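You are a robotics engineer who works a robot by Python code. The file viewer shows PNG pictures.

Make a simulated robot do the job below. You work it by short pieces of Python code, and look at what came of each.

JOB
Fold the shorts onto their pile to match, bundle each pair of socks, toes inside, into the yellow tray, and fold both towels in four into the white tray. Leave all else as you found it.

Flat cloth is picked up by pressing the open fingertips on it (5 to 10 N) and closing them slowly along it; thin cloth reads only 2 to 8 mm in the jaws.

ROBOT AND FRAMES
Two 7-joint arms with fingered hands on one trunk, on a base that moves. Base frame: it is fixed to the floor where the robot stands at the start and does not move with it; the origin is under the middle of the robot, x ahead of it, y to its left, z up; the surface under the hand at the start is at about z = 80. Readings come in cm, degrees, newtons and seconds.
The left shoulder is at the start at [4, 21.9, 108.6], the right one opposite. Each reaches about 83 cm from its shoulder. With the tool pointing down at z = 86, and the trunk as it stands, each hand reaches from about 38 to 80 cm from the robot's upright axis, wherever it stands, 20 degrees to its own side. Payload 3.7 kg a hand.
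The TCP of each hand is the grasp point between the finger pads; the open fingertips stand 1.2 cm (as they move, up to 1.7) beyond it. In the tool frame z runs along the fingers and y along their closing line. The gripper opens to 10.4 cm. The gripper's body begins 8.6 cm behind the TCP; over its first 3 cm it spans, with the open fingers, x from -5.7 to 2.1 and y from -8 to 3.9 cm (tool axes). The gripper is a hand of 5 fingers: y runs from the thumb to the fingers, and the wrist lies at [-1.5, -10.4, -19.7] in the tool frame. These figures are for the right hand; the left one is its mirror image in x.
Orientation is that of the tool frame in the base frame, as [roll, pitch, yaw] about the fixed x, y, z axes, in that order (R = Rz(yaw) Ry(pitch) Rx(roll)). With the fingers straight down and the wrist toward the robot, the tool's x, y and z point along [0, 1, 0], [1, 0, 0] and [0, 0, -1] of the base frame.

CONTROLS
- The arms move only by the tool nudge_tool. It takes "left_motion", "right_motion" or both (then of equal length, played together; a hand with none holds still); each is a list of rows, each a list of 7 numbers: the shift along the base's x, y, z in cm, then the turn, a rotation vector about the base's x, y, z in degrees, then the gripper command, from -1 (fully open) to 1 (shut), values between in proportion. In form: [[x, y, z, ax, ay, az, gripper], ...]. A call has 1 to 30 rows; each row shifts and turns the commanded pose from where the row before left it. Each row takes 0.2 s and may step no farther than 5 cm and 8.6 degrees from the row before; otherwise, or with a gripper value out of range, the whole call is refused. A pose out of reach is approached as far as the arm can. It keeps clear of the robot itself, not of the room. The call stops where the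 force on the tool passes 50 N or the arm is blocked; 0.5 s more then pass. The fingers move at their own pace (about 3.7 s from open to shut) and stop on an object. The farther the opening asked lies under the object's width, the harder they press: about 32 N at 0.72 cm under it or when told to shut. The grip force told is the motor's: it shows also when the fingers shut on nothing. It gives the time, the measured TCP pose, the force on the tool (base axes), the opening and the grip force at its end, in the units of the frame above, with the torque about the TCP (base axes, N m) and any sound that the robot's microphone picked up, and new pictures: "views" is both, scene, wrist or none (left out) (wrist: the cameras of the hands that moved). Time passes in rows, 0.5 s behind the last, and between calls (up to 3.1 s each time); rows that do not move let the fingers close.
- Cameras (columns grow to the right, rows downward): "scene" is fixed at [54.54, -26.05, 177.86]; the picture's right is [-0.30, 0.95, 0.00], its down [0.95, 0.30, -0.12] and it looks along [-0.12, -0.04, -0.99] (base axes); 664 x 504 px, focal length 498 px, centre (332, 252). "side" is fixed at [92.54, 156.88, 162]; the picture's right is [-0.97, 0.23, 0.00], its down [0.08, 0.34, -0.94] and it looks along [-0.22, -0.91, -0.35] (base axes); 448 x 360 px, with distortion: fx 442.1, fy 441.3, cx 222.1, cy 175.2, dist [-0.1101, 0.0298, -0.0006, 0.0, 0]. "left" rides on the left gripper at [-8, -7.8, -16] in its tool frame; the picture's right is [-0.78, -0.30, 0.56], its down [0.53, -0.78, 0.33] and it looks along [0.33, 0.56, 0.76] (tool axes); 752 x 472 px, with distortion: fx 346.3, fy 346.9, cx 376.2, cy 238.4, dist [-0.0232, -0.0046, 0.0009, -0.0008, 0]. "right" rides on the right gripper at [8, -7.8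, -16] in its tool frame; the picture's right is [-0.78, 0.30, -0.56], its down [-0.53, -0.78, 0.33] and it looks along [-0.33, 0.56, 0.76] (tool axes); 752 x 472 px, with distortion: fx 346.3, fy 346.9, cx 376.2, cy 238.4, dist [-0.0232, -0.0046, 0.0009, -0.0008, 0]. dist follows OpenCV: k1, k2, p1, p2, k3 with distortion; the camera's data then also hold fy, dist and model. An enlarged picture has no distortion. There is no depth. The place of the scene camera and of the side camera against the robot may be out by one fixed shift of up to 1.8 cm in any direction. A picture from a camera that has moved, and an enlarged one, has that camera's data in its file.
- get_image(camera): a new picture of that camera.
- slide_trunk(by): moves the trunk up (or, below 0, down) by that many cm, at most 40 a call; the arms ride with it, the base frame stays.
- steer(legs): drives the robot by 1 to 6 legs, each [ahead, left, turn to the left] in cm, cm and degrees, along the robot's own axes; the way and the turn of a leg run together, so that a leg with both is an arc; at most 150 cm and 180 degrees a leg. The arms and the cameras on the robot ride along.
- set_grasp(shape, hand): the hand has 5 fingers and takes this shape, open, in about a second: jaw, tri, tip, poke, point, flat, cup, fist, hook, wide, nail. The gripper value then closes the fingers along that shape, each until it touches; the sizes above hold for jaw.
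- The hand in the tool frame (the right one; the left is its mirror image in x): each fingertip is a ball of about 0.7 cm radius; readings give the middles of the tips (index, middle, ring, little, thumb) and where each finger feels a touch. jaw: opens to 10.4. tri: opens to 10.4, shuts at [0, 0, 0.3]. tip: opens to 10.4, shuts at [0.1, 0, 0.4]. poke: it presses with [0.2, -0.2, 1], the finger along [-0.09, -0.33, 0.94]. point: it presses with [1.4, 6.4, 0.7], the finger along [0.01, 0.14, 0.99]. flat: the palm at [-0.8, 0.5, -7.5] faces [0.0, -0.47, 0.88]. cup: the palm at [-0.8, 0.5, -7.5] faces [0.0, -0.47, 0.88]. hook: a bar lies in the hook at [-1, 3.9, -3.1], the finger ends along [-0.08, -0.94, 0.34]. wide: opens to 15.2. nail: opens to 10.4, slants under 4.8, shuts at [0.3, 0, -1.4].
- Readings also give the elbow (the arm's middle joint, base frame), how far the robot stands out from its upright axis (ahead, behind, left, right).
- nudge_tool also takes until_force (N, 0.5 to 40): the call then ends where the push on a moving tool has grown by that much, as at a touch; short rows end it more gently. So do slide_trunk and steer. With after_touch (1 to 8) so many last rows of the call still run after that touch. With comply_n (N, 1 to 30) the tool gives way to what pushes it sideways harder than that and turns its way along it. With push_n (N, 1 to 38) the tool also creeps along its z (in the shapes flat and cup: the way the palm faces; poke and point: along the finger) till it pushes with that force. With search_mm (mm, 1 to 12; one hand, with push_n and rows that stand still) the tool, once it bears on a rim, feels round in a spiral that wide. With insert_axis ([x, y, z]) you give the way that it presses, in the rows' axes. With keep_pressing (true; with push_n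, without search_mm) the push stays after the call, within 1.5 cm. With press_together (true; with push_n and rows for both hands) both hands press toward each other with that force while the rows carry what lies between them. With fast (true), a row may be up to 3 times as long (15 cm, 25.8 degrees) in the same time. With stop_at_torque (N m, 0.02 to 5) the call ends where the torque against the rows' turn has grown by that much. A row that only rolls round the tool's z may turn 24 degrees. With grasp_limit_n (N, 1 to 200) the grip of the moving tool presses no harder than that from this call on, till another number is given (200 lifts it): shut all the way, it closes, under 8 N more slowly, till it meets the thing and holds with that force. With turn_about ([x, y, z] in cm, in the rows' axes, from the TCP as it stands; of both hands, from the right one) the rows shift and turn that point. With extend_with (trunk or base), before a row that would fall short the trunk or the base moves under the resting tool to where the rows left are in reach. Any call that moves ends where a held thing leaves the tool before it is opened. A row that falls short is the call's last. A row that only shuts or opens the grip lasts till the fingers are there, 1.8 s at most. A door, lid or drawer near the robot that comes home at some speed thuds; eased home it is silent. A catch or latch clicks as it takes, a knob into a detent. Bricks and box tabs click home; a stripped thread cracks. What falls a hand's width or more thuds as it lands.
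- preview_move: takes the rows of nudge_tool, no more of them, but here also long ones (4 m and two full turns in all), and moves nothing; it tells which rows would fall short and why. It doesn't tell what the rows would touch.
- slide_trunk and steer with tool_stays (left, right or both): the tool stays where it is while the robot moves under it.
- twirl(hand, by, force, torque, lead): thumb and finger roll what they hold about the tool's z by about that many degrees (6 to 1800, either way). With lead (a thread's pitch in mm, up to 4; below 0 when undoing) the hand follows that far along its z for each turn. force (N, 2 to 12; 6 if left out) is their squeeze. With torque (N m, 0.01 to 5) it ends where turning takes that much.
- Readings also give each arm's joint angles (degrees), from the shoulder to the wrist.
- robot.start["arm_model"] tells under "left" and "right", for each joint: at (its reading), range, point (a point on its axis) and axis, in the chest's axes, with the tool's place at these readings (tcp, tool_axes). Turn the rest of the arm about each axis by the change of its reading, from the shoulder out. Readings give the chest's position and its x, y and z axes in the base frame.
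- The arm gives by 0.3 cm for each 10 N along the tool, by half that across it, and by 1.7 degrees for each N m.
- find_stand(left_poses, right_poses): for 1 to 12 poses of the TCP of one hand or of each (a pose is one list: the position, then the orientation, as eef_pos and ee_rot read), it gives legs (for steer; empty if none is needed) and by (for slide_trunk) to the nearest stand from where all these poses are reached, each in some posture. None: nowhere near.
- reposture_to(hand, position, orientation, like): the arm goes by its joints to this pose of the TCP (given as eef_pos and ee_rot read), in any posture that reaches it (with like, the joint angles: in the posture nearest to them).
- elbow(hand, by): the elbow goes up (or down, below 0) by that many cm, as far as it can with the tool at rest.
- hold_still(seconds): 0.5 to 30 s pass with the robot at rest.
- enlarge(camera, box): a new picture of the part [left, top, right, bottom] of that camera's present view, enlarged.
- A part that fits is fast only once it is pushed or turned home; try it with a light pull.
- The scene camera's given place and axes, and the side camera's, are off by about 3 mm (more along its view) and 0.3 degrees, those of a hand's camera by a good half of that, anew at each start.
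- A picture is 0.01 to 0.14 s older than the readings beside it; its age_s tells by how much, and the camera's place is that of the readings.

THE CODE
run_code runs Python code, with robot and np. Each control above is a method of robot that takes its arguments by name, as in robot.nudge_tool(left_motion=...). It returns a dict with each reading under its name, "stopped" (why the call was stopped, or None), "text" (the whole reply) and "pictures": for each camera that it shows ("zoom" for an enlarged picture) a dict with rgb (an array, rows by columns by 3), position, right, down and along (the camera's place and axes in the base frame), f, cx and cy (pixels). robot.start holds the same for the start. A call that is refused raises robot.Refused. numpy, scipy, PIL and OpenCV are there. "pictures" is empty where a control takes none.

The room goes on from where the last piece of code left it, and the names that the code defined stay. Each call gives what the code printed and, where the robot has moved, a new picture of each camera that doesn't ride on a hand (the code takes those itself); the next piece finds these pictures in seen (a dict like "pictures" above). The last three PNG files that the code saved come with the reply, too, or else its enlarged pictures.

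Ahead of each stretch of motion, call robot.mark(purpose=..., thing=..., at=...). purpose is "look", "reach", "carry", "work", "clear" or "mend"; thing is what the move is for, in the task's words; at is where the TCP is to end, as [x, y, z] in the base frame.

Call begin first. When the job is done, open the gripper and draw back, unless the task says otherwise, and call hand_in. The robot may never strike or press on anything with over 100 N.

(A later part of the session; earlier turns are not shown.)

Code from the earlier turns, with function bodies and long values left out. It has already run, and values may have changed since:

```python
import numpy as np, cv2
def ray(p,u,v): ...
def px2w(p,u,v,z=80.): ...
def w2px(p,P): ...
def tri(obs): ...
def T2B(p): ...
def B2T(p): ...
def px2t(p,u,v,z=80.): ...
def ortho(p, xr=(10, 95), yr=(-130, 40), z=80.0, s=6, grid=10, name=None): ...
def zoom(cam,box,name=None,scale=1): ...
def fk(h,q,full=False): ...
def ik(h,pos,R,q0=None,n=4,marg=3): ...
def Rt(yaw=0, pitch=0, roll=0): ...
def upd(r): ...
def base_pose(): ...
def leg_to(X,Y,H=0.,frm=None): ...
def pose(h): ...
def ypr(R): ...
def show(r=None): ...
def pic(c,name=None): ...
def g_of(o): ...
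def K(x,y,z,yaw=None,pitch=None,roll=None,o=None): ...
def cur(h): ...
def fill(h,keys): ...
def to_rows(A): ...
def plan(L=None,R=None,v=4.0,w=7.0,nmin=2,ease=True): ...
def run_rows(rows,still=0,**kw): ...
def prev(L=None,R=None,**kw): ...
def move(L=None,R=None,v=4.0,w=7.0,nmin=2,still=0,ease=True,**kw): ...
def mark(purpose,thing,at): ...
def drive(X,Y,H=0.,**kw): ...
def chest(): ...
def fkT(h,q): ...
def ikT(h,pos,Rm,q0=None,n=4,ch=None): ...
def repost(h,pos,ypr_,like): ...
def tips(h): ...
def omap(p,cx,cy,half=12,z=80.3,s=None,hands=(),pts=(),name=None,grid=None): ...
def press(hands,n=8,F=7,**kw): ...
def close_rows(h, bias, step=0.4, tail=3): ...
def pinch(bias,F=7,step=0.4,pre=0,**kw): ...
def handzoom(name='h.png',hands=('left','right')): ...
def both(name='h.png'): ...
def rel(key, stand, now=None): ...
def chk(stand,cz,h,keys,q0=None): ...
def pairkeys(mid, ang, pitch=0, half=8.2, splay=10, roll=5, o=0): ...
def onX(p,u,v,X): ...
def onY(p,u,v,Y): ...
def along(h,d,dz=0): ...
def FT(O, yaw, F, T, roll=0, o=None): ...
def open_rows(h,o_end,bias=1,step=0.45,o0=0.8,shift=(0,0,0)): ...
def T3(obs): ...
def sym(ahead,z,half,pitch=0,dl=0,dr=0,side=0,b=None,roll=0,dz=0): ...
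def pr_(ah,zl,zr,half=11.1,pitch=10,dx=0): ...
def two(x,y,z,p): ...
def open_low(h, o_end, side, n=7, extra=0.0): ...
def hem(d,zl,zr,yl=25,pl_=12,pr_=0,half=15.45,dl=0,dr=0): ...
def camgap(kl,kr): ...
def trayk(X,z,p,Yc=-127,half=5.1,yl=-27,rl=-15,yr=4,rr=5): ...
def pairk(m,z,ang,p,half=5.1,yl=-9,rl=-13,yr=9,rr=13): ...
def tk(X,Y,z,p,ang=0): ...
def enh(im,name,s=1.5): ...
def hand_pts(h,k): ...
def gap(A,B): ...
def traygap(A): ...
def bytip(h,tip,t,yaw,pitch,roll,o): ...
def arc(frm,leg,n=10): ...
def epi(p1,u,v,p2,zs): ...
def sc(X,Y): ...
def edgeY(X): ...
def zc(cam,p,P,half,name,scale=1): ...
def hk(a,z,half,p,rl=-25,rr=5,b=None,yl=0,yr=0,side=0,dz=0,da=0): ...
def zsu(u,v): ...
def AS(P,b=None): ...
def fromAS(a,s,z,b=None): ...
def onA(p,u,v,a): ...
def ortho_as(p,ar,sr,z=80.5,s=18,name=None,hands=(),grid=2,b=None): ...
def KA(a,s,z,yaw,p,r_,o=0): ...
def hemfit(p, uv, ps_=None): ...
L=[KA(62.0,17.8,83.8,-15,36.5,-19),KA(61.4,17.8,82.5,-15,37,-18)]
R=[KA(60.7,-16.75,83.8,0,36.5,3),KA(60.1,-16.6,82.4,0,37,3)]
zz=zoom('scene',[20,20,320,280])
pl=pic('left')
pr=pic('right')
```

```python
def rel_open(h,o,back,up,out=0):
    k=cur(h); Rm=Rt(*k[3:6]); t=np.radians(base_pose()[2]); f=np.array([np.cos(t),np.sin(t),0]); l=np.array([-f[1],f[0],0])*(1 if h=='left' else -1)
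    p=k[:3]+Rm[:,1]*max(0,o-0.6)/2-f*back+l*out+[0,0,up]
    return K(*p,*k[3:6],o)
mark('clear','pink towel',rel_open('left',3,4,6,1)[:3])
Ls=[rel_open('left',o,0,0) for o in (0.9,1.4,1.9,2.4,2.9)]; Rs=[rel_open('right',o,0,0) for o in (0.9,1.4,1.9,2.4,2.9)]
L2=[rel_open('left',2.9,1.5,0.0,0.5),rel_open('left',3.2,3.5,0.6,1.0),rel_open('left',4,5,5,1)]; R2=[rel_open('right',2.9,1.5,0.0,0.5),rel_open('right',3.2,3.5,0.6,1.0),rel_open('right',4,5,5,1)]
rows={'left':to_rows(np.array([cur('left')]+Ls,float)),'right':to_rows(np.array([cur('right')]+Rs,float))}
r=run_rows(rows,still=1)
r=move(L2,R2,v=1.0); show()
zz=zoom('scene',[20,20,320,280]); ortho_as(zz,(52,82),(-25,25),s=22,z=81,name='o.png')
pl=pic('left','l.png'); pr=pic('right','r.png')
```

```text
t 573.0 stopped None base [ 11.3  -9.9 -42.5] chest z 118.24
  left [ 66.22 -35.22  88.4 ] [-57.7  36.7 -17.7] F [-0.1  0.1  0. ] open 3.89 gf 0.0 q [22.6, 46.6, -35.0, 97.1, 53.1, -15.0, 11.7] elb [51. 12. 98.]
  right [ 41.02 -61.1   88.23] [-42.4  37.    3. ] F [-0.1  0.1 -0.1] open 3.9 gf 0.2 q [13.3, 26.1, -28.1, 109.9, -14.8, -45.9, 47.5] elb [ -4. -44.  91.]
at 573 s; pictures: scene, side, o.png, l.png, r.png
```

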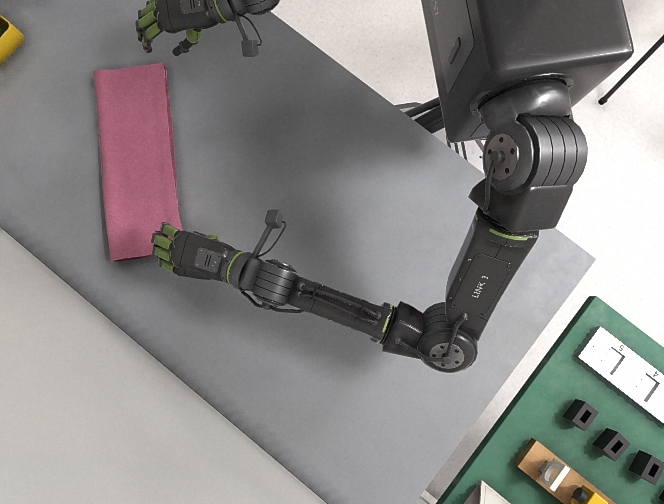

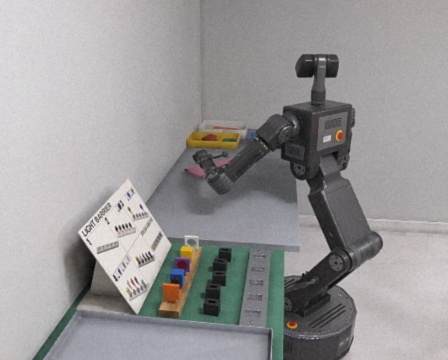

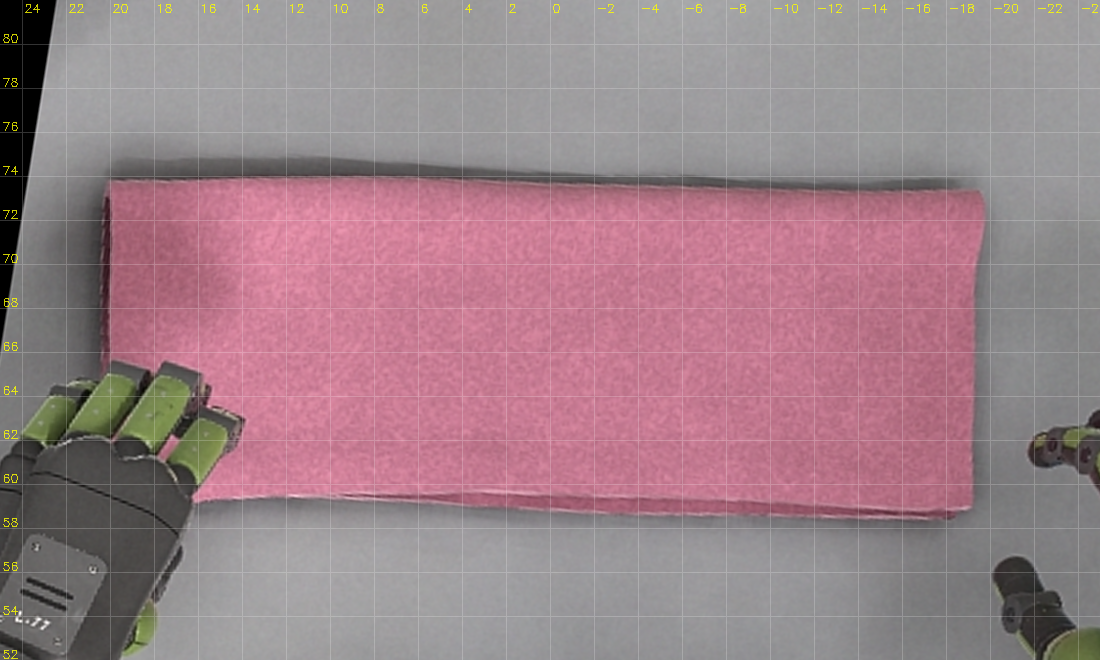

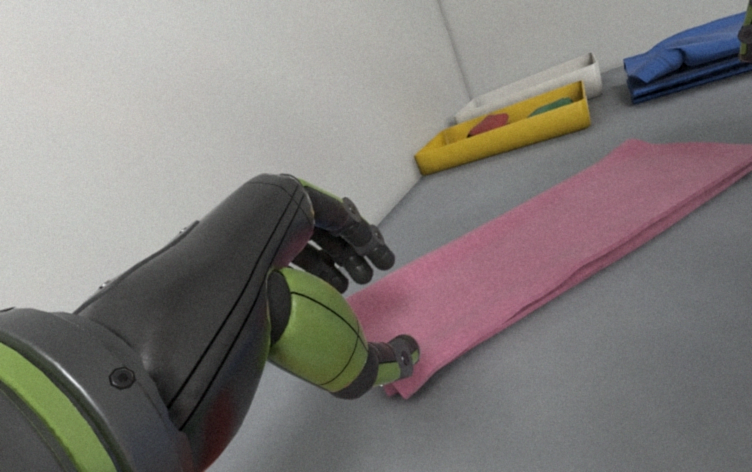

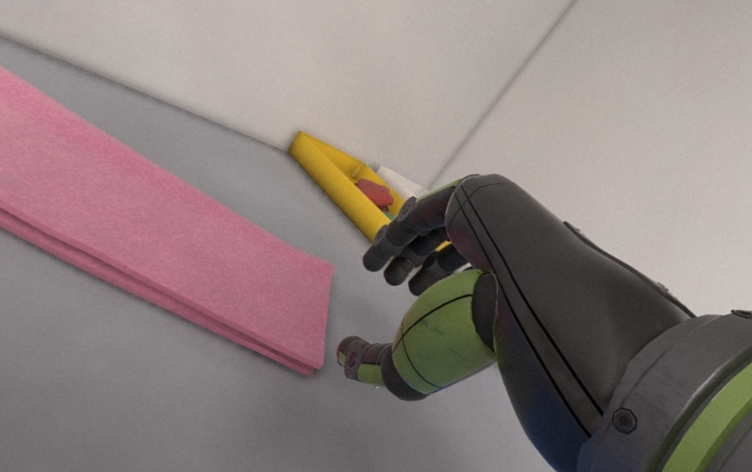

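```python
B1=base_pose().copy()
m2=fromAS(66.35,1.55,0)[:2]; ANG=B1[2]+90-1.3; print(m2,ANG)
S2=np.array([15.0,-91.5,31.])
def pk(z,o=7,p=4.5,half=5.25,m=None,ang=None):
    a,b_=pairk(m2 if m is None else m,z,ANG if ang is None else ang,p,half=half); a[6]=b_[6]=o; return a,b_
kl,kr=pk(82.7); print(np.round(kl,1),np.round(kr,1),camgap(kl,kr),gap(hand_pts('left',kl),hand_pts('right',kr)))
for h,i in (('left',0),('right',1)):
    chk(S2,118.2,h,[[float(round(v,1)) for v in pk(z_)[i]] for z_ in (92,82,108)],q0=[60,30,-60,90,50,-70,50])
L=[rel(pk(92)[0],S2)]; R=[rel(pk(92)[1],S2)]
print(np.round(L,1),np.round(R,1))
prev(L,R,v=3,w=7)
P,rows=plan(L,R,v=3,w=7); print([gap(hand_pts('left',a),hand_pts('right',b_))[0] for a,b_ in zip(P['left'],P['right'])],[round(min(p[2]-r_ for p,r_ in hand_pts('left',k)),1) for k in P['left']])
mid=np.array([13.,-51,-6]); legs=[leg_to(*mid),leg_to(*S2,frm=mid)]; print(legs,arc(B1,legs[0])[:,0],arc(mid,legs[1])[:,0])
```

```text
[ 61.22097126 -53.5738755 ] 46.2
[ 57.4 -49.9  82.7  37.2   4.5 -13.    7. ] [ 65.  -57.2  82.7  55.2   4.5  13.    7. ] [-3.5  3.4  0. ] (1.1, 19, 19)
left [57.4, -49.9, 92.0, 37.2, 4.5, -13.0] err 0.0 [ 56.  37. -58. 100.  35. -71.  64.] elb [ 17. -44. 104.]
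left [57.4, -49.9, 82.0, 37.2, 4.5, -13.0] err 0.0 [ 47.  35. -61.  92.  26. -59.  66.] elb [ 16. -46. 100.]
left [57.4, -49.9, 108.0, 37.2, 4.5, -13.0] err 0.0 [ 68.  31. -44. 100.  44. -93.  55.] elb [ 22. -44. 109.]
right [65.0, -57.2, 92.0, 55.2, 4.5, 13.0] err 0.0 [ 66.  15. -67.  74.  53. -56.  34.] elb [ 58. -99. 107.]
right [65.0, -57.2, 82.0, 55.2, 4.5, 13.0] err 0.0 [ 59.  13. -70.  65.  50. -44.  30.] elb [ 55. -99. 103.]
right [65.0, -57.2, 108.0, 55.2, 4.5, 13.0] err 0.0 [ 80.  13. -57.  74.  60. -74.  33.] elb [ 59. -97. 114.]
[[ 63.2 -38.8  92.  -36.3   4.5 -13.    7. ]] [[ 58.3 -48.1  92.  -18.3   4.5  13.    7. ]]
9 rows: every row is in reach
left fingertips at the last pose, as now bent (base frame): [[45.8, -61.6, 91.9], [47.3, -60.7, 91.5], [48.8, -59.9, 91.5], [50.2, -59.1, 92.4], [43.4, -56.6, 91.4]]
right fingertips at the last pose, as now bent (base frame): [[39.7, -67.1, 92.0], [38.6, -68.4, 91.7], [37.5, -69.7, 91.7], [36.6, -71.0, 92.5], [35.0, -64.0, 91.5]]
[26.8, 25.2, 22.0, 18.8, 15.6, 12.4, 9.2, 5.9, 2.7, 1.1] [np.float64(85.9), np.float64(86.2), np.float64(86.7), np.float64(87.2), np.float64(87.8), np.float64(88.4), np.float64(89.1), np.float64(89.7), np.float64(90.4), np.float64(90.8)]
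[[18.79, -37.39, 36.5], [-6.93, -40.68, 37.0]] [10.2  9.5  9.   8.8  8.8  9.1  9.7 10.6 11.6 13. ] [12.  11.3 10.8 10.6 10.7 11.  11.6 12.5 13.6 15. ]
at 573 s; pictures: scene, side
```

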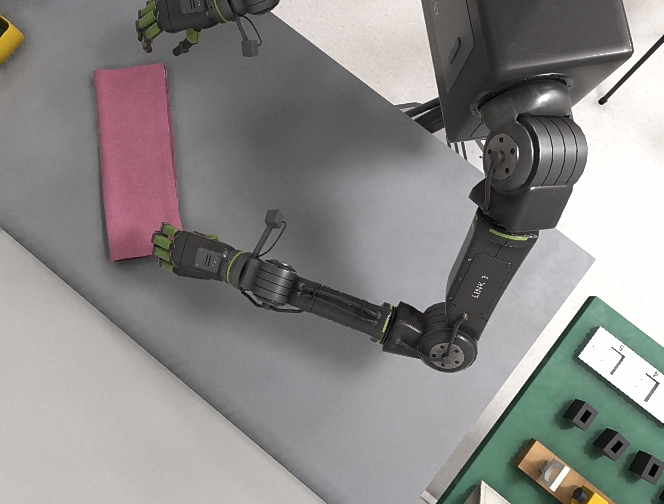

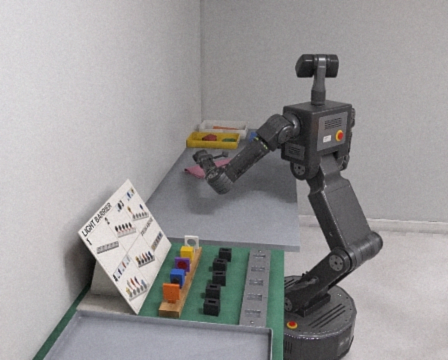

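```python
L=[rel(pk(92,half=6.3)[0],S2)]; R=[rel(pk(92,half=6.3)[1],S2)]
mark('reach','pink towel',kl[:3])
r=move(L,R,v=3,w=7); show()
print('lowest elbow',B2T(r['right_elbow']).round(0))
if B2T(r['right_elbow'])[2]>97 and not r['stopped']:
    r=upd(robot.steer(legs=legs)); show()
    pl=pic('left','l.png'); pr=pic('right','r.png')
```

```text
t 576.0 stopped None base [ 11.3  -9.9 -42.5] chest z 118.24
  left [ 63.66 -37.84  91.98] [-36.7   4.5 -13. ] F [-0.1  0.3 -0.3] open 7.28 gf 0.1 q [37.4, 24.7, -28.1, 102.1, 24.2, -81.9, 42.3] elb [51. -1. 96.]
  right [ 57.89 -49.04  92.03] [-18.3   4.7  12.7] F [-0.1 -0.1 -0.3] open 7.01 gf 0.1 q [53.7, 6.7, -42.4, 74.7, 38.2, -68.5, 20.8] elb [ 17. -49. 101.]
lowest elbow [ 17. -49. 101.]
t 580.9 stopped None base [ 14.3 -91.9  31. ] chest z 118.23
  left [ 55.69 -48.8   91.85] [ 37.1   4.4 -13. ] F [ 0.2 -0.2 -0.4] open 7.28 gf 0.1 q [37.4, 24.7, -28.1, 101.9, 24.2, -81.7, 42.2] elb [ 17. -51.  96.]
  right [ 64.8  -57.53  92.01] [55.6  4.6 12.6] F [ 0.   0.  -0.4] open 7.01 gf 0.0 q [53.7, 6.7, -42.4, 74.6, 38.2, -68.4, 20.8] elb [ 53. -97. 101.]
at 581 s; pictures: scene, side, l.png, r.png
```

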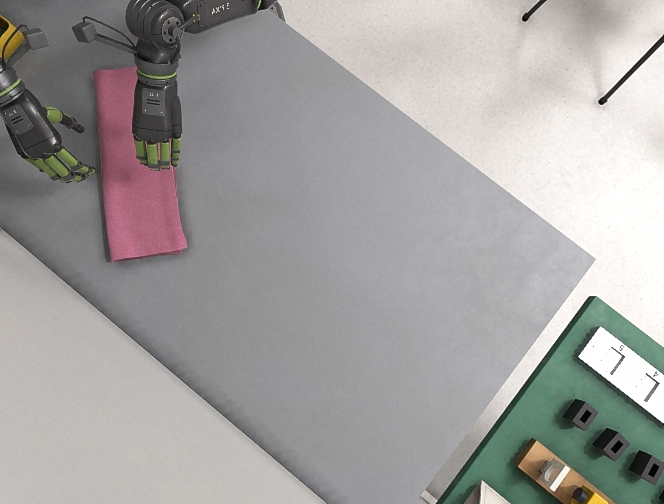

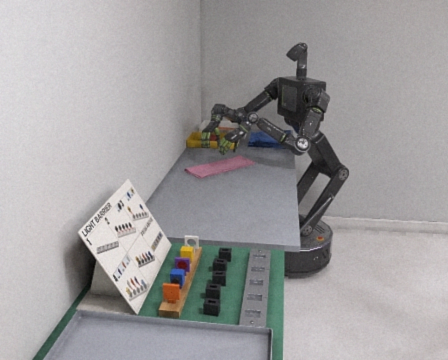

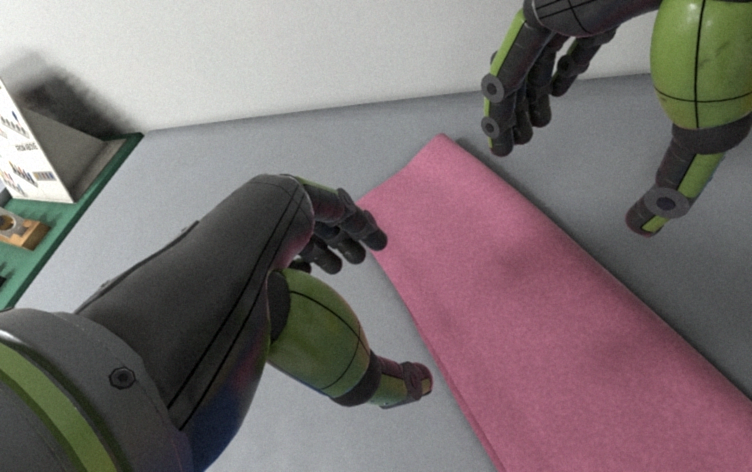

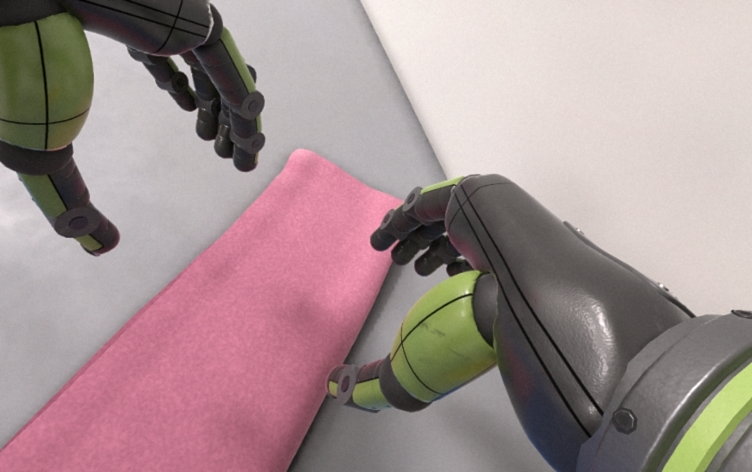

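```python
zz=zoom('scene',[20,20,320,280]); ortho_as(zz,(52,82),(-25,25),s=22,z=81,name='o.png',b=B1)
print('L far end',AS(px2t(pl,441,133,81.8),B1),AS(px2t(pl,362,197,81.2),B1),'hem',[AS(px2t(pl,*uv,80.8),B1) for uv in [(400,298),(450,385),(497,468)]],'fold',[AS(px2t(pl,*uv,81.6),B1) for uv in [(560,226),(650,308),(750,398)]])
print('R far end',AS(px2t(pr,298,149,81.2),B1),AS(px2t(pr,400,198,81.8),B1),'hem',[AS(px2t(pr,*uv,80.8),B1) for uv in [(200,257),(100,352),(2,447)]],'fold',[AS(px2t(pr,*uv,81.2),B1) for uv in [(380,290),(340,372),(290,465)]])
for h,k in zip(('left','right'),pk(82.7)): print(h,[AS(p,B1) for p,_ in hand_pts(h,k)[:5]])
```

```text
L far end [72.7 20.8 81.8] [61.4 20.4 81.2] hem [array([59. ,  7.2, 80.8]), array([58.8, -1.3, 80.8]), array([58.6, -7.2, 80.8])] fold [array([73.3,  3.8, 81.6]), array([73. , -4.7, 81.6]), array([ 72.9, -11.2,  81.6])]
R far end [59.  18.7 81.2] [71.3 20.6 81.8] hem [array([59.6,  2.7, 80.8]), array([59.3, -6.4, 80.8]), array([ 59.1, -12.7,  80.8])] fold [array([74.1,  9.1, 81.2]), array([74.1,  0.6, 81.2]), array([73.9, -6.4, 81.2])]
left [array([62.5,  5.7, 82.9]), array([60.9,  6. , 82.4]), array([59.2,  6.3, 82.4]), array([57.3,  6.5, 83.9]), array([60.4, -2.4, 82.2])]
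right [array([70.4,  5.5, 82.9]), array([72. ,  5.8, 82.4]), array([73.7,  6. , 82.4]), array([75.6,  6.1, 83.9]), array([72.1, -2.7, 82.2])]
at 581 s; pictures: o.png
```

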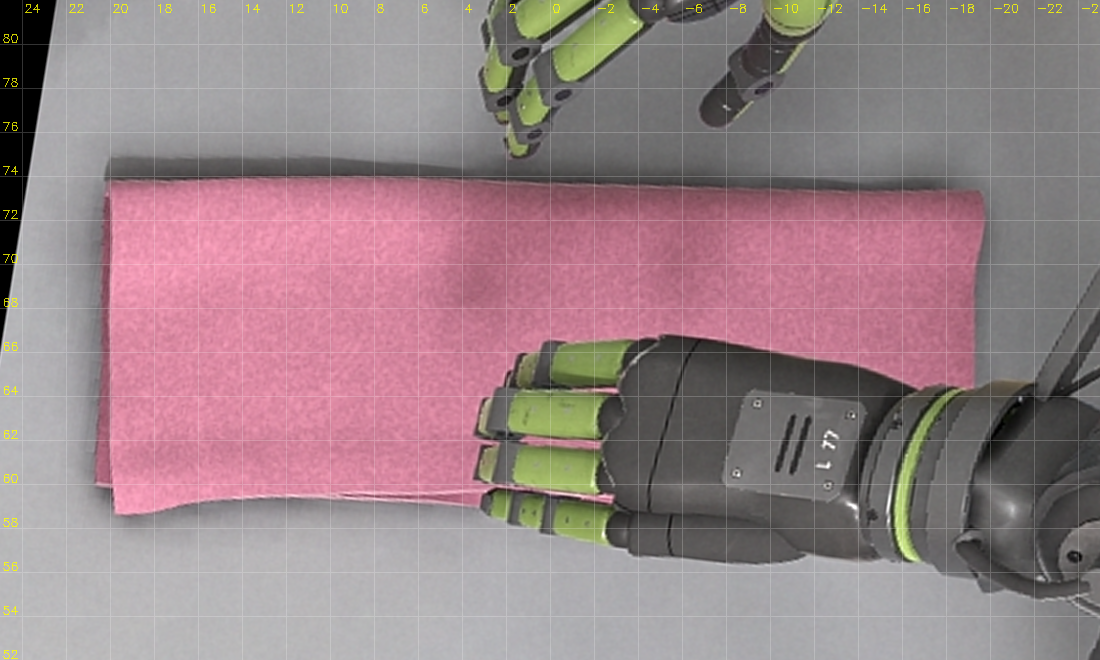

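```python
m2=fromAS(66.7,1.55,0,B1)[:2]
kl,kr=pk(82.7,half=5.2); print(gap(hand_pts('left',kl),hand_pts('right',kr)))
mark('reach','pink towel',kl[:3])
a,b_=pk(85.5,half=5.4)
r=move([a,kl],[b_,kr],v=2.2); show()
if not r['stopped']:
    mark('work','pink towel',[kl[0],kl[1],81.8])
    r=pinch({'left':0,'right':0},F=8,step=0.4,pre=6,grasp_limit_n=14); show()
    pl=pic('left','l.png'); pr=pic('right','r.png')
    zz=zoom('scene',[20,20,320,280]); ortho_as(zz,(52,82),(-25,25),s=22,z=81,name='o.png',b=B1)
```

```text
(1.0, 19, 19)
t 583.0 stopped None base [ 14.3 -91.9  31. ] chest z 118.23
  left [ 57.8  -50.44  82.75] [ 37.    4.5 -12.9] F [-0.1 -0.  -0.2] open 7.28 gf 0.1 q [31.4, 20.4, -31.9, 91.7, 16.9, -67.9, 42.6] elb [ 16. -54.  94.]
  right [ 65.22 -57.55  82.74] [55.1  4.7 13.2] F [ 0.2 -0.2 -0.4] open 7.01 gf 0.1 q [47.3, 5.2, -43.7, 65.2, 36.5, -55.7, 15.7] elb [ 51. -98.  98.]
t 595.7 stopped None base [ 14.3 -91.9  31. ] chest z 118.25
  left [ 58.32 -50.56  81.7 ] [ 36.9   5.3 -12.9] F [1.  1.3 9.5] open 1.86 gf 13.9 q [31.1, 19.4, -32.3, 89.3, 15.5, -65.2, 42.5] elb [ 16. -54.  93.]
  right [ 65.03 -56.97  81.67] [55.2  5.5 13.3] F [1.4 1.5 8.2] open 1.73 gf 14.7 q [46.9, 4.0, -43.8, 62.4, 36.1, -52.8, 14.6] elb [ 50. -97.  98.]
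at 596 s; pictures: scene, side, l.png, r.png, o.png
```

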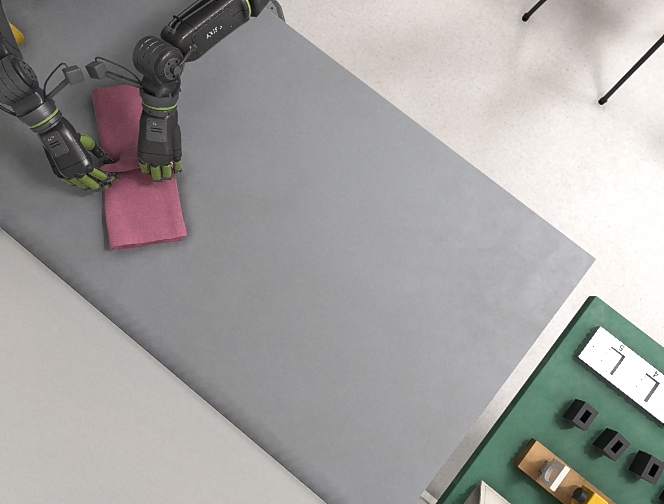

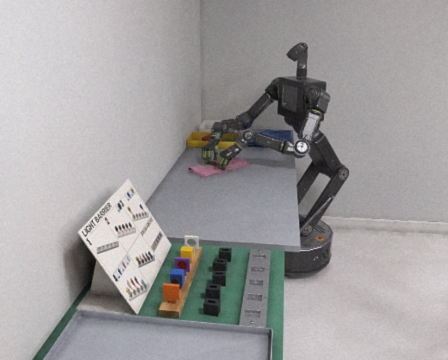

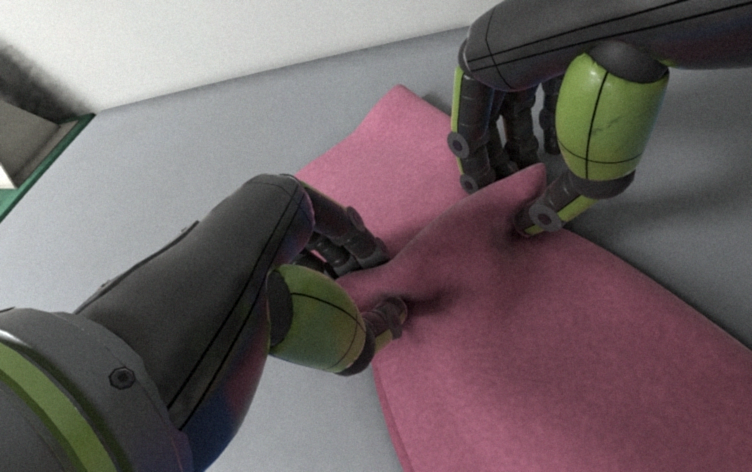

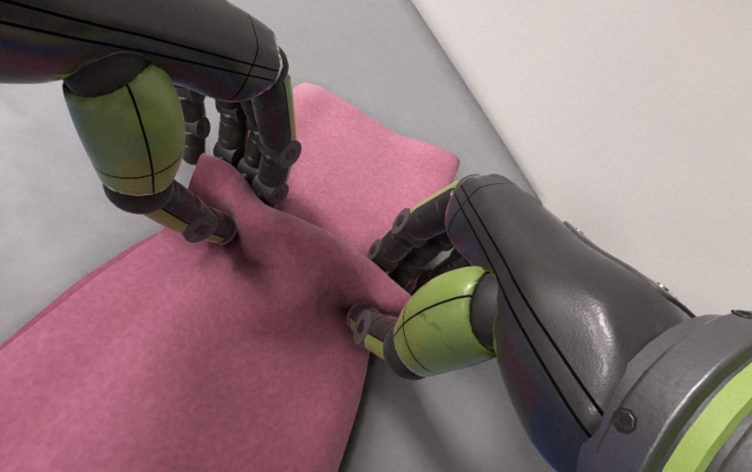

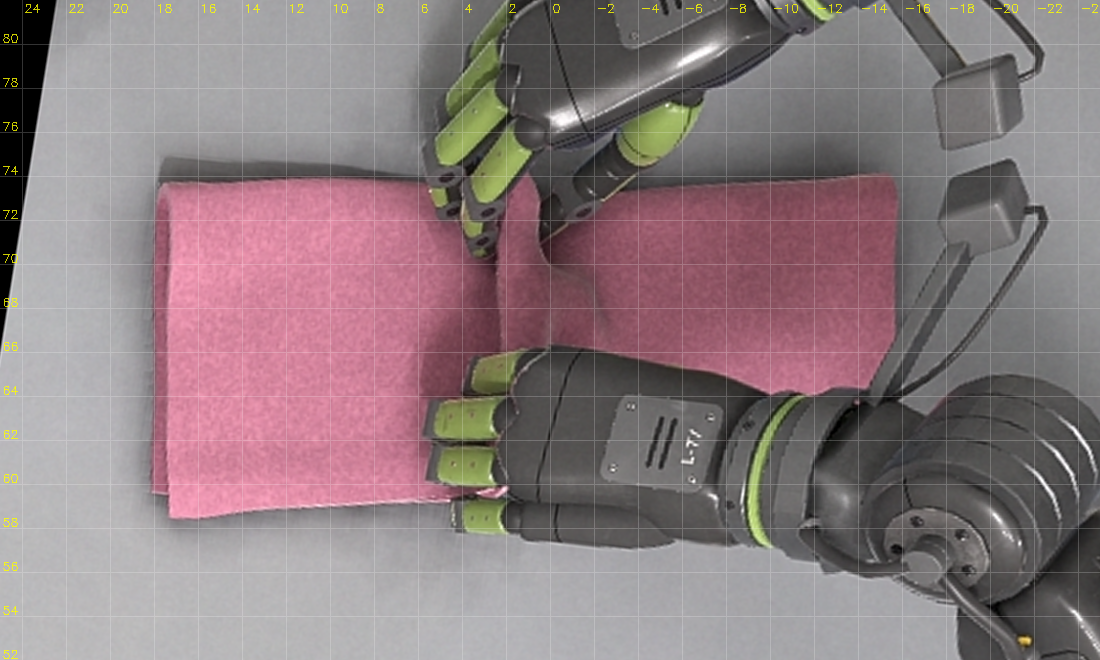

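```python
pl_,pr_=pose('left')[0],pose('right')[0]; m3=(pl_[:2]+pr_[:2])/2; hf=np.linalg.norm(pl_-pr_)/2; print(m3,hf)
ks=[pairk(m3,z_,ANG,p_,half=4.72,yl=-10.5,rl=-14,yr=10,rr=13) for z_,p_ in ((86,5),(97,8),(107.6,12))]
print([gap(hand_pts('left',k[0]),hand_pts('right',k[1])) for k in ks], gap(hand_pts('left',cur('left')),hand_pts('right',cur('right'))))
L=[k[0] for k in ks]; R=[k[1] for k in ks]
mark('work','pink towel',L[-1][:3])
r=move(L,R,v=1.8); show()
pl=pic('left','l.png'); pr=pic('right','r.png')
zs=zoom('side',[185,85,275,180],'zs.png',2)
```

```text
[ 61.67599975 -53.76670443] 4.636687934291027
[(0.9, 19, 19), (1.2, 19, 19), (1.6, 19, 19)] (0.1, 19, 19)
  OFF left [-0.17 -0.07 -0.65] 0.9
  OFF right [-0.12 -0.15 -0.64] 1.2
t 599.4 stopped None base [ 14.3 -91.9  31. ] chest z 118.16
  left [ 58.1  -50.57 106.95] [ 35.9  11.1 -14.1] F [ 2.6 -2.4 -0.5] open 1.57 gf 13.8 q [54.3, 20.0, -26.3, 104.7, 26.8, -95.6, 42.4] elb [ 23. -49. 102.]
  right [ 64.96 -57.19 106.96] [56.3 10.8 12.8] F [-2.2  1.9 -1.1] open 1.44 gf 13.8 q [65.4, 5.2, -36.5, 80.2, 41.0, -79.8, 22.9] elb [ 55. -95. 106.]
at 600 s; pictures: scene, side, l.png, r.png, zs.png
```

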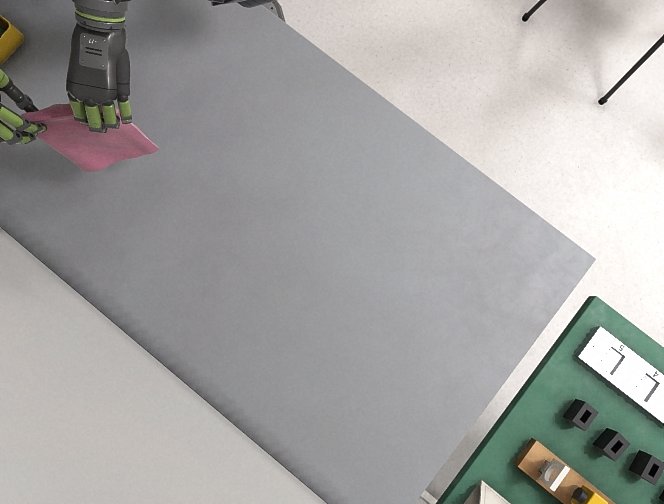

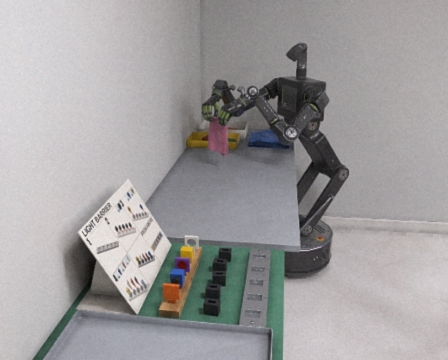

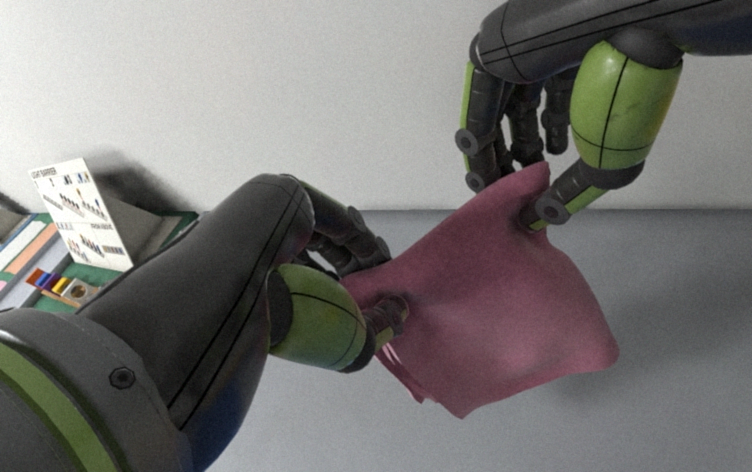

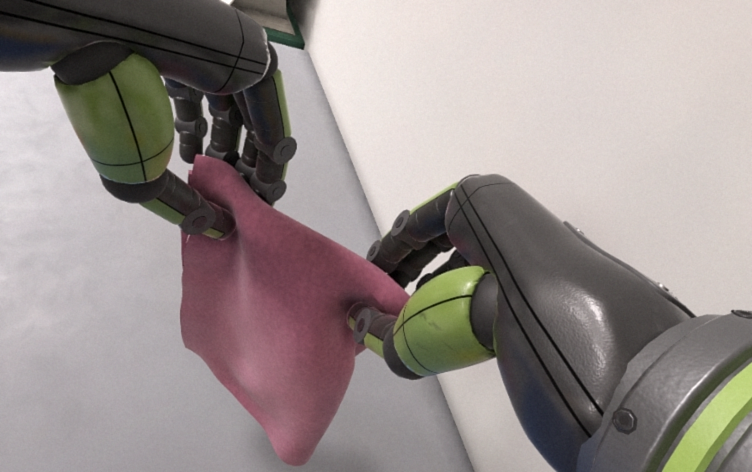

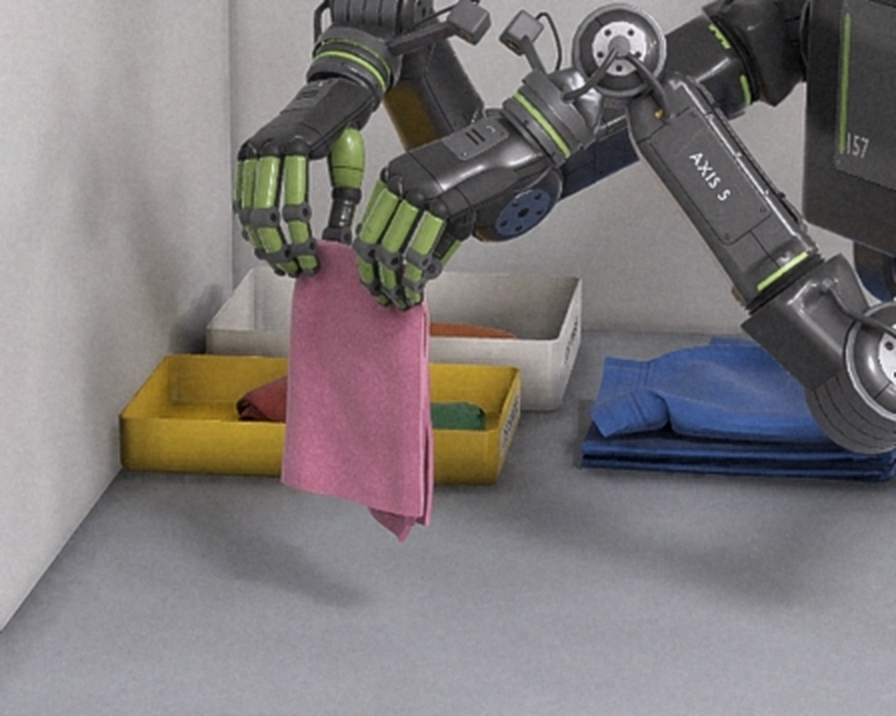

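```python
zl=zoom('left',[360,320,520,440],'zl.png'); zz=zoom('scene',[50,100,170,190],'zz.png'); zs2=zoom('side',[200,130,245,165],'zs.png',2)
```

```text
at 601 s; pictures: zl.png, zz.png, zs.png
```

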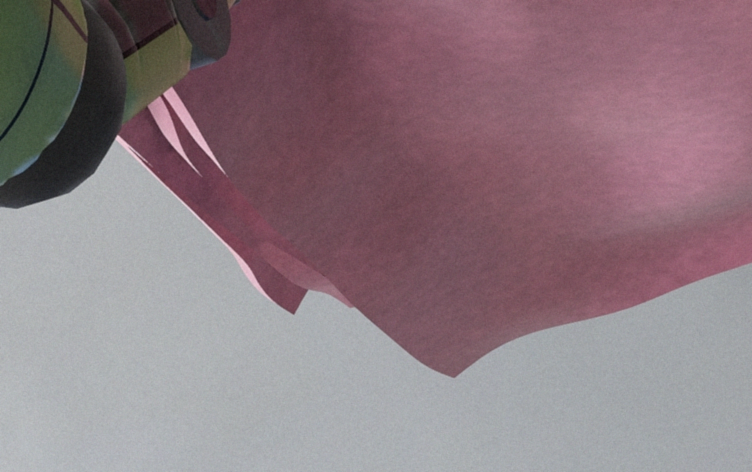

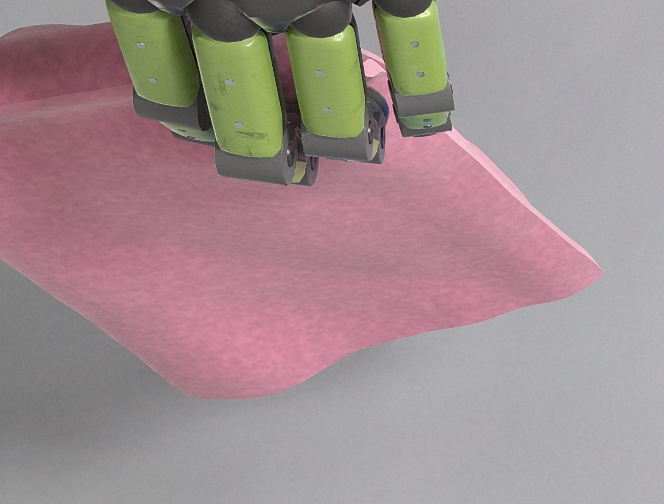

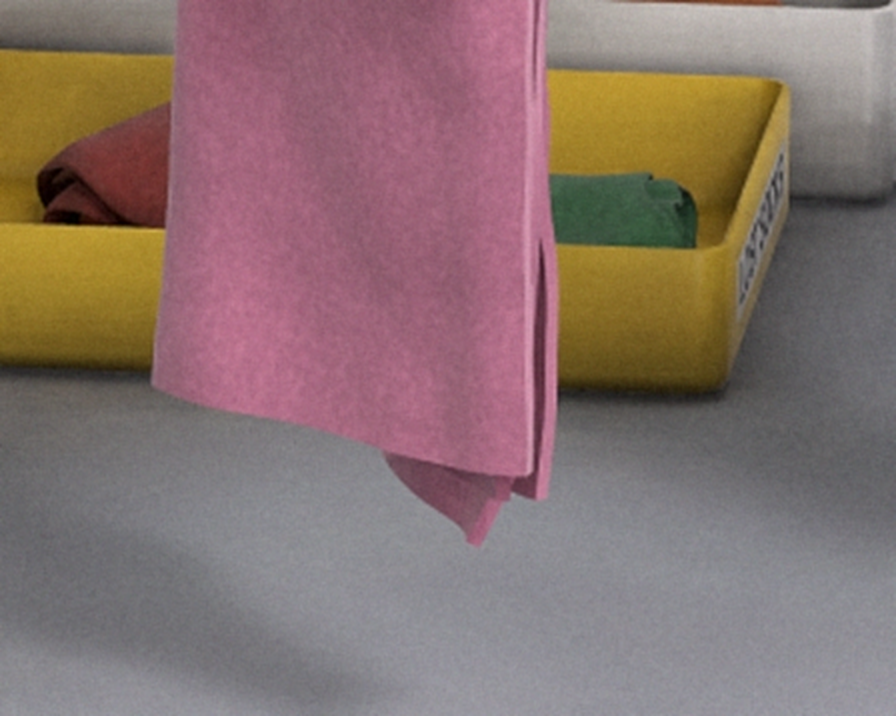

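```python
S3=np.array([16,-87,-22.]); print(arc(base_pose(),leg_to(*S3))[:,0].max())
mark('carry','pink towel',(60.4,-122.3,86))
r=drive(*S3); show()
pl=pic('left','l.png'); pr=pic('right','r.png')
```

```text
16.0
t 603.6 stopped None base [ 16.3 -87.  -22.1] chest z 118.17
  left [ 75.43 -96.9  107.02] [-17.2  11.2 -14.1] F [-0.4 -3.6 -0.3] open 1.36 gf 13.9 q [54.3, 20.0, -26.3, 104.8, 26.7, -95.6, 42.4] elb [ 56. -68. 102.]
  right [  74.28 -106.33  107.01] [ 3.4 10.9 12.8] F [ 0.5  3.5 -0.5] open 1.46 gf 13.4 q [65.4, 5.3, -36.4, 80.2, 41.0, -79.7, 22.8] elb [  38. -121.  106.]
at 604 s; pictures: scene, side, l.png, r.png
```

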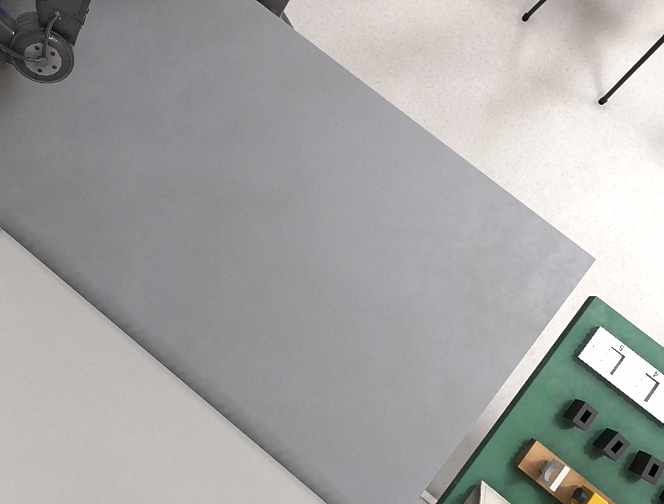

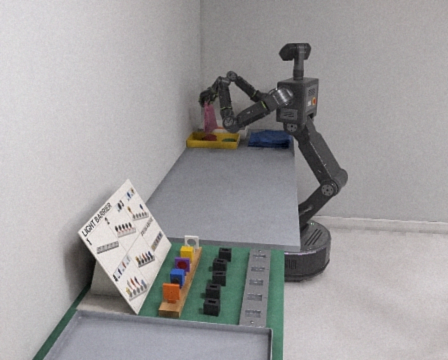

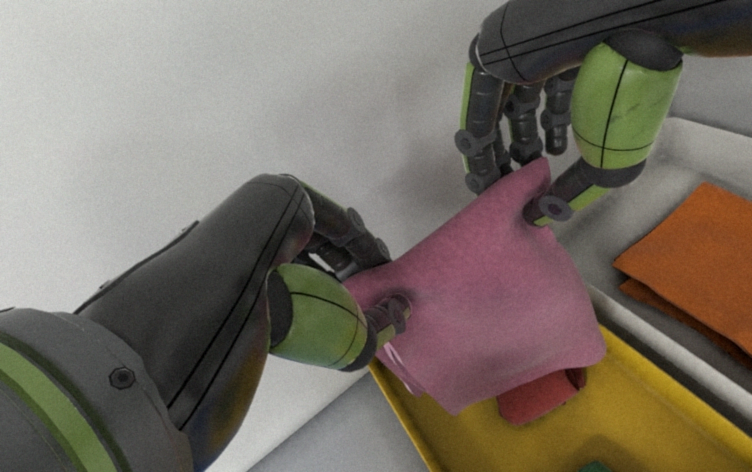

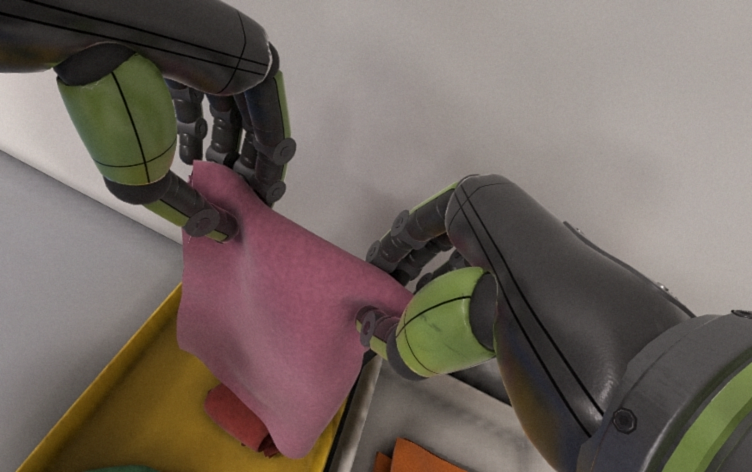

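```python
print([px2t(pl,*uv,z_).round(1) for uv,z_ in [((612,265),82.2),((703,181),82.6),((618,288),81.2)]],[px2t(pr,*uv,z_).round(1) for uv,z_ in [((399,438),82.2),((379,452),81.2)]])
print(T3([(pl,612,265),(pr,399,438)]),T3([(pl,618,288),(pr,379,452)]))
def tk2(X,Y,z,p,ang=0,half=4.55): return pairk((X,Y),z,ang,p,half=half,yl=-18,rl=-16,yr=7,rr=10)
ks=[tk2(74.5,-108,108.6,14,-5),tk2(75.5,-119,108.6,17,-2),tk2(78,-126.6,105,22),tk2(78,-127,102.8,23)]
lay=[tk2(77,-127,101,24),tk2(72.3,-127,99.6,25),tk2(66.7,-127,94.4,25),tk2(62.3,-127,89.3,24),tk2(60.8,-127,87,22),tk2(60.2,-127,85.8,21)]
for k in ks+lay:
    A,B=hand_pts('left',k[0]),hand_pts('right',k[1])
    print(np.round(k[0][:3],1),gap(A,B),traygap(A)[0],traygap(B)[0],'maxX',round(max(p[0]+r_ for p,r_ in A+B),1),'minY',round(min(p[1]-r_ for p,r_ in B),1))
L=[k[0] for k in ks]; R=[k[1] for k in ks]
prev(L,R,v=2.5); prev(L+[k[0] for k in lay],R+[k[1] for k in lay],v=2.5)
```

```text
[array([  77.4, -119.8,   82.2]), array([  77.5, -135.6,   82.6]), array([  75.5, -118.3,   81.2])] [array([  77.1, -121. ,   82.2]), array([  75.1, -119.4,   81.2])]
(array([  81.3, -126.3,   70.5]), array([0.11, 0.11])) (array([  78.5, -123.9,   70.2]), array([0.13, 0.13]))
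[  74.9 -103.5  108.6] (2.2, 19, 19) (20.8, 'left', 2) (21.0, 'left', 1) maxX 81.1 minY -122.7
[  75.7 -114.5  108.6] (2.6, 19, 19) (20.9, 'left', 2) (22.6, 'far', 1) maxX 81.3 minY -134.6
[  78. -122.  105.] (3.1, 19, 19) (18.0, 'far', 2) (18.3, 'far', 1) maxX 82.9 minY -142.9
[  78.  -122.4  102.8] (3.2, 19, 19) (15.9, 'far', 2) (16.3, 'far', 1) maxX 82.8 minY -143.3
[  77.  -122.4  101. ] (3.3, 19, 19) (14.4, 'left', 2) (15.0, 'far', 1) maxX 81.7 minY -143.3
[  72.3 -122.4   99.6] (3.4, 19, 19) (13.1, 'left', 2) (13.8, 'right', 2) maxX 76.9 minY -143.3
[  66.7 -122.4   94.4] (3.4, 19, 19) (8.6, 'left', 2) (9.4, 'right', 2) maxX 71.3 minY -143.3
[  62.3 -122.4   89.3] (3.3, 19, 19) (4.3, 'left', 3) (4.8, 'near', 15) maxX 67.0 minY -143.3
[  60.8 -122.4   87. ] (3.1, 19, 19) (2.5, 'near', 15) (2.4, 'near', 15) maxX 65.7 minY -143.3
[  60.2 -122.4   85.8] (3.0, 19, 19) (1.3, 'near', 15) (1.2, 'near', 15) maxX 65.2 minY -143.2
13 rows: every row is in reach
left fingertips at the last pose, as now bent (base frame): [[29.3, -143.7, 103.2], [30.4, -142.5, 102.8], [31.2, -141.0, 102.6], [32.3, -139.5, 103.2], [27.9, -142.2, 102.6]]
right fingertips at the last pose, as now bent (base frame): [[27.0, -150.5, 103.1], [26.8, -152.1, 102.9], [25.9, -153.8, 102.7], [25.2, -155.3, 103.6], [24.6, -150.8, 102.3]]
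23 rows: every row is in reach
left fingertips at the last pose, as now bent (base frame): [[12.8, -137.3, 86.1], [13.8, -136.1, 85.7], [14.6, -134.6, 85.5], [15.7, -133.1, 86.2], [11.3, -135.8, 85.6]]
right fingertips at the last pose, as now bent (base frame): [[10.4, -144.1, 86.0], [10.2, -145.7, 85.8], [9.3, -147.4, 85.6], [8.6, -149.0, 86.6], [8.0, -144.4, 85.3]]
at 604 s; pictures: scene, side
```

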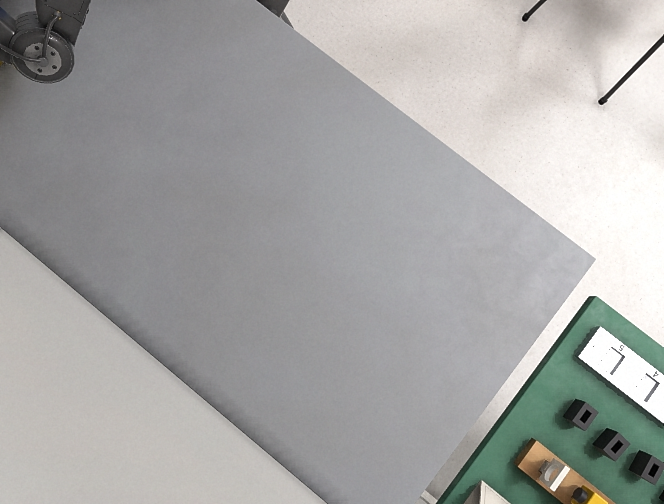

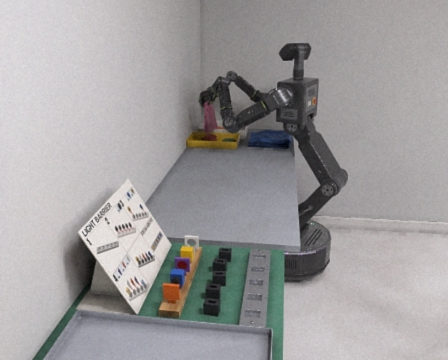

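```python
def tk2(X,Y,z,p,ang=0,half=4.55): return pairk((X,Y),z,ang,p,half=half,yl=-15.5,rl=-15,yr=6,rr=9.5)
ks=[tk2(74.7,-108,108.6,14,-5),tk2(75.3,-119.5,108.6,17,-2),tk2(77,-126.8,106,21),tk2(77.3,-127.4,103.4,22)]
print([gap(hand_pts('left',k[0]),hand_pts('right',k[1]))[0] for k in ks],min(p[1]-r_ for p,r_ in hand_pts('right',ks[-1][1])))
L=[k[0] for k in ks]; R=[k[1] for k in ks]
mark('carry','pink towel',L[-1][:3])
r=move(L,R,v=2.2); show()
pl=pic('left','l.png'); pr=pic('right','r.png')
zs=zoom('side',[185,85,265,150],'zs.png',2)
```

```text
[0.9, 1.2, 1.6, 1.7] -143.2140084791419
t 608.4 stopped None base [ 16.4 -87.  -22.1] chest z 118.14
  left [  77.3  -122.85  103.42] [-15.3  21.8 -15. ] F [ 0.   0.  -0.6] open 1.17 gf 13.9 q [77.2, -5.0, -67.4, 56.3, 17.8, -62.7, 72.6] elb [ 55. -84. 112.]
  right [  77.3  -131.97  103.42] [ 6.1 21.7  9.4] F [ 0.1 -0.4 -0.7] open 1.46 gf 14.0 q [67.8, 19.7, -24.1, 49.3, 64.1, -60.6, -24.8] elb [  34. -129.  108.]
at 609 s; pictures: scene, side, l.png, r.png, zs.png
```

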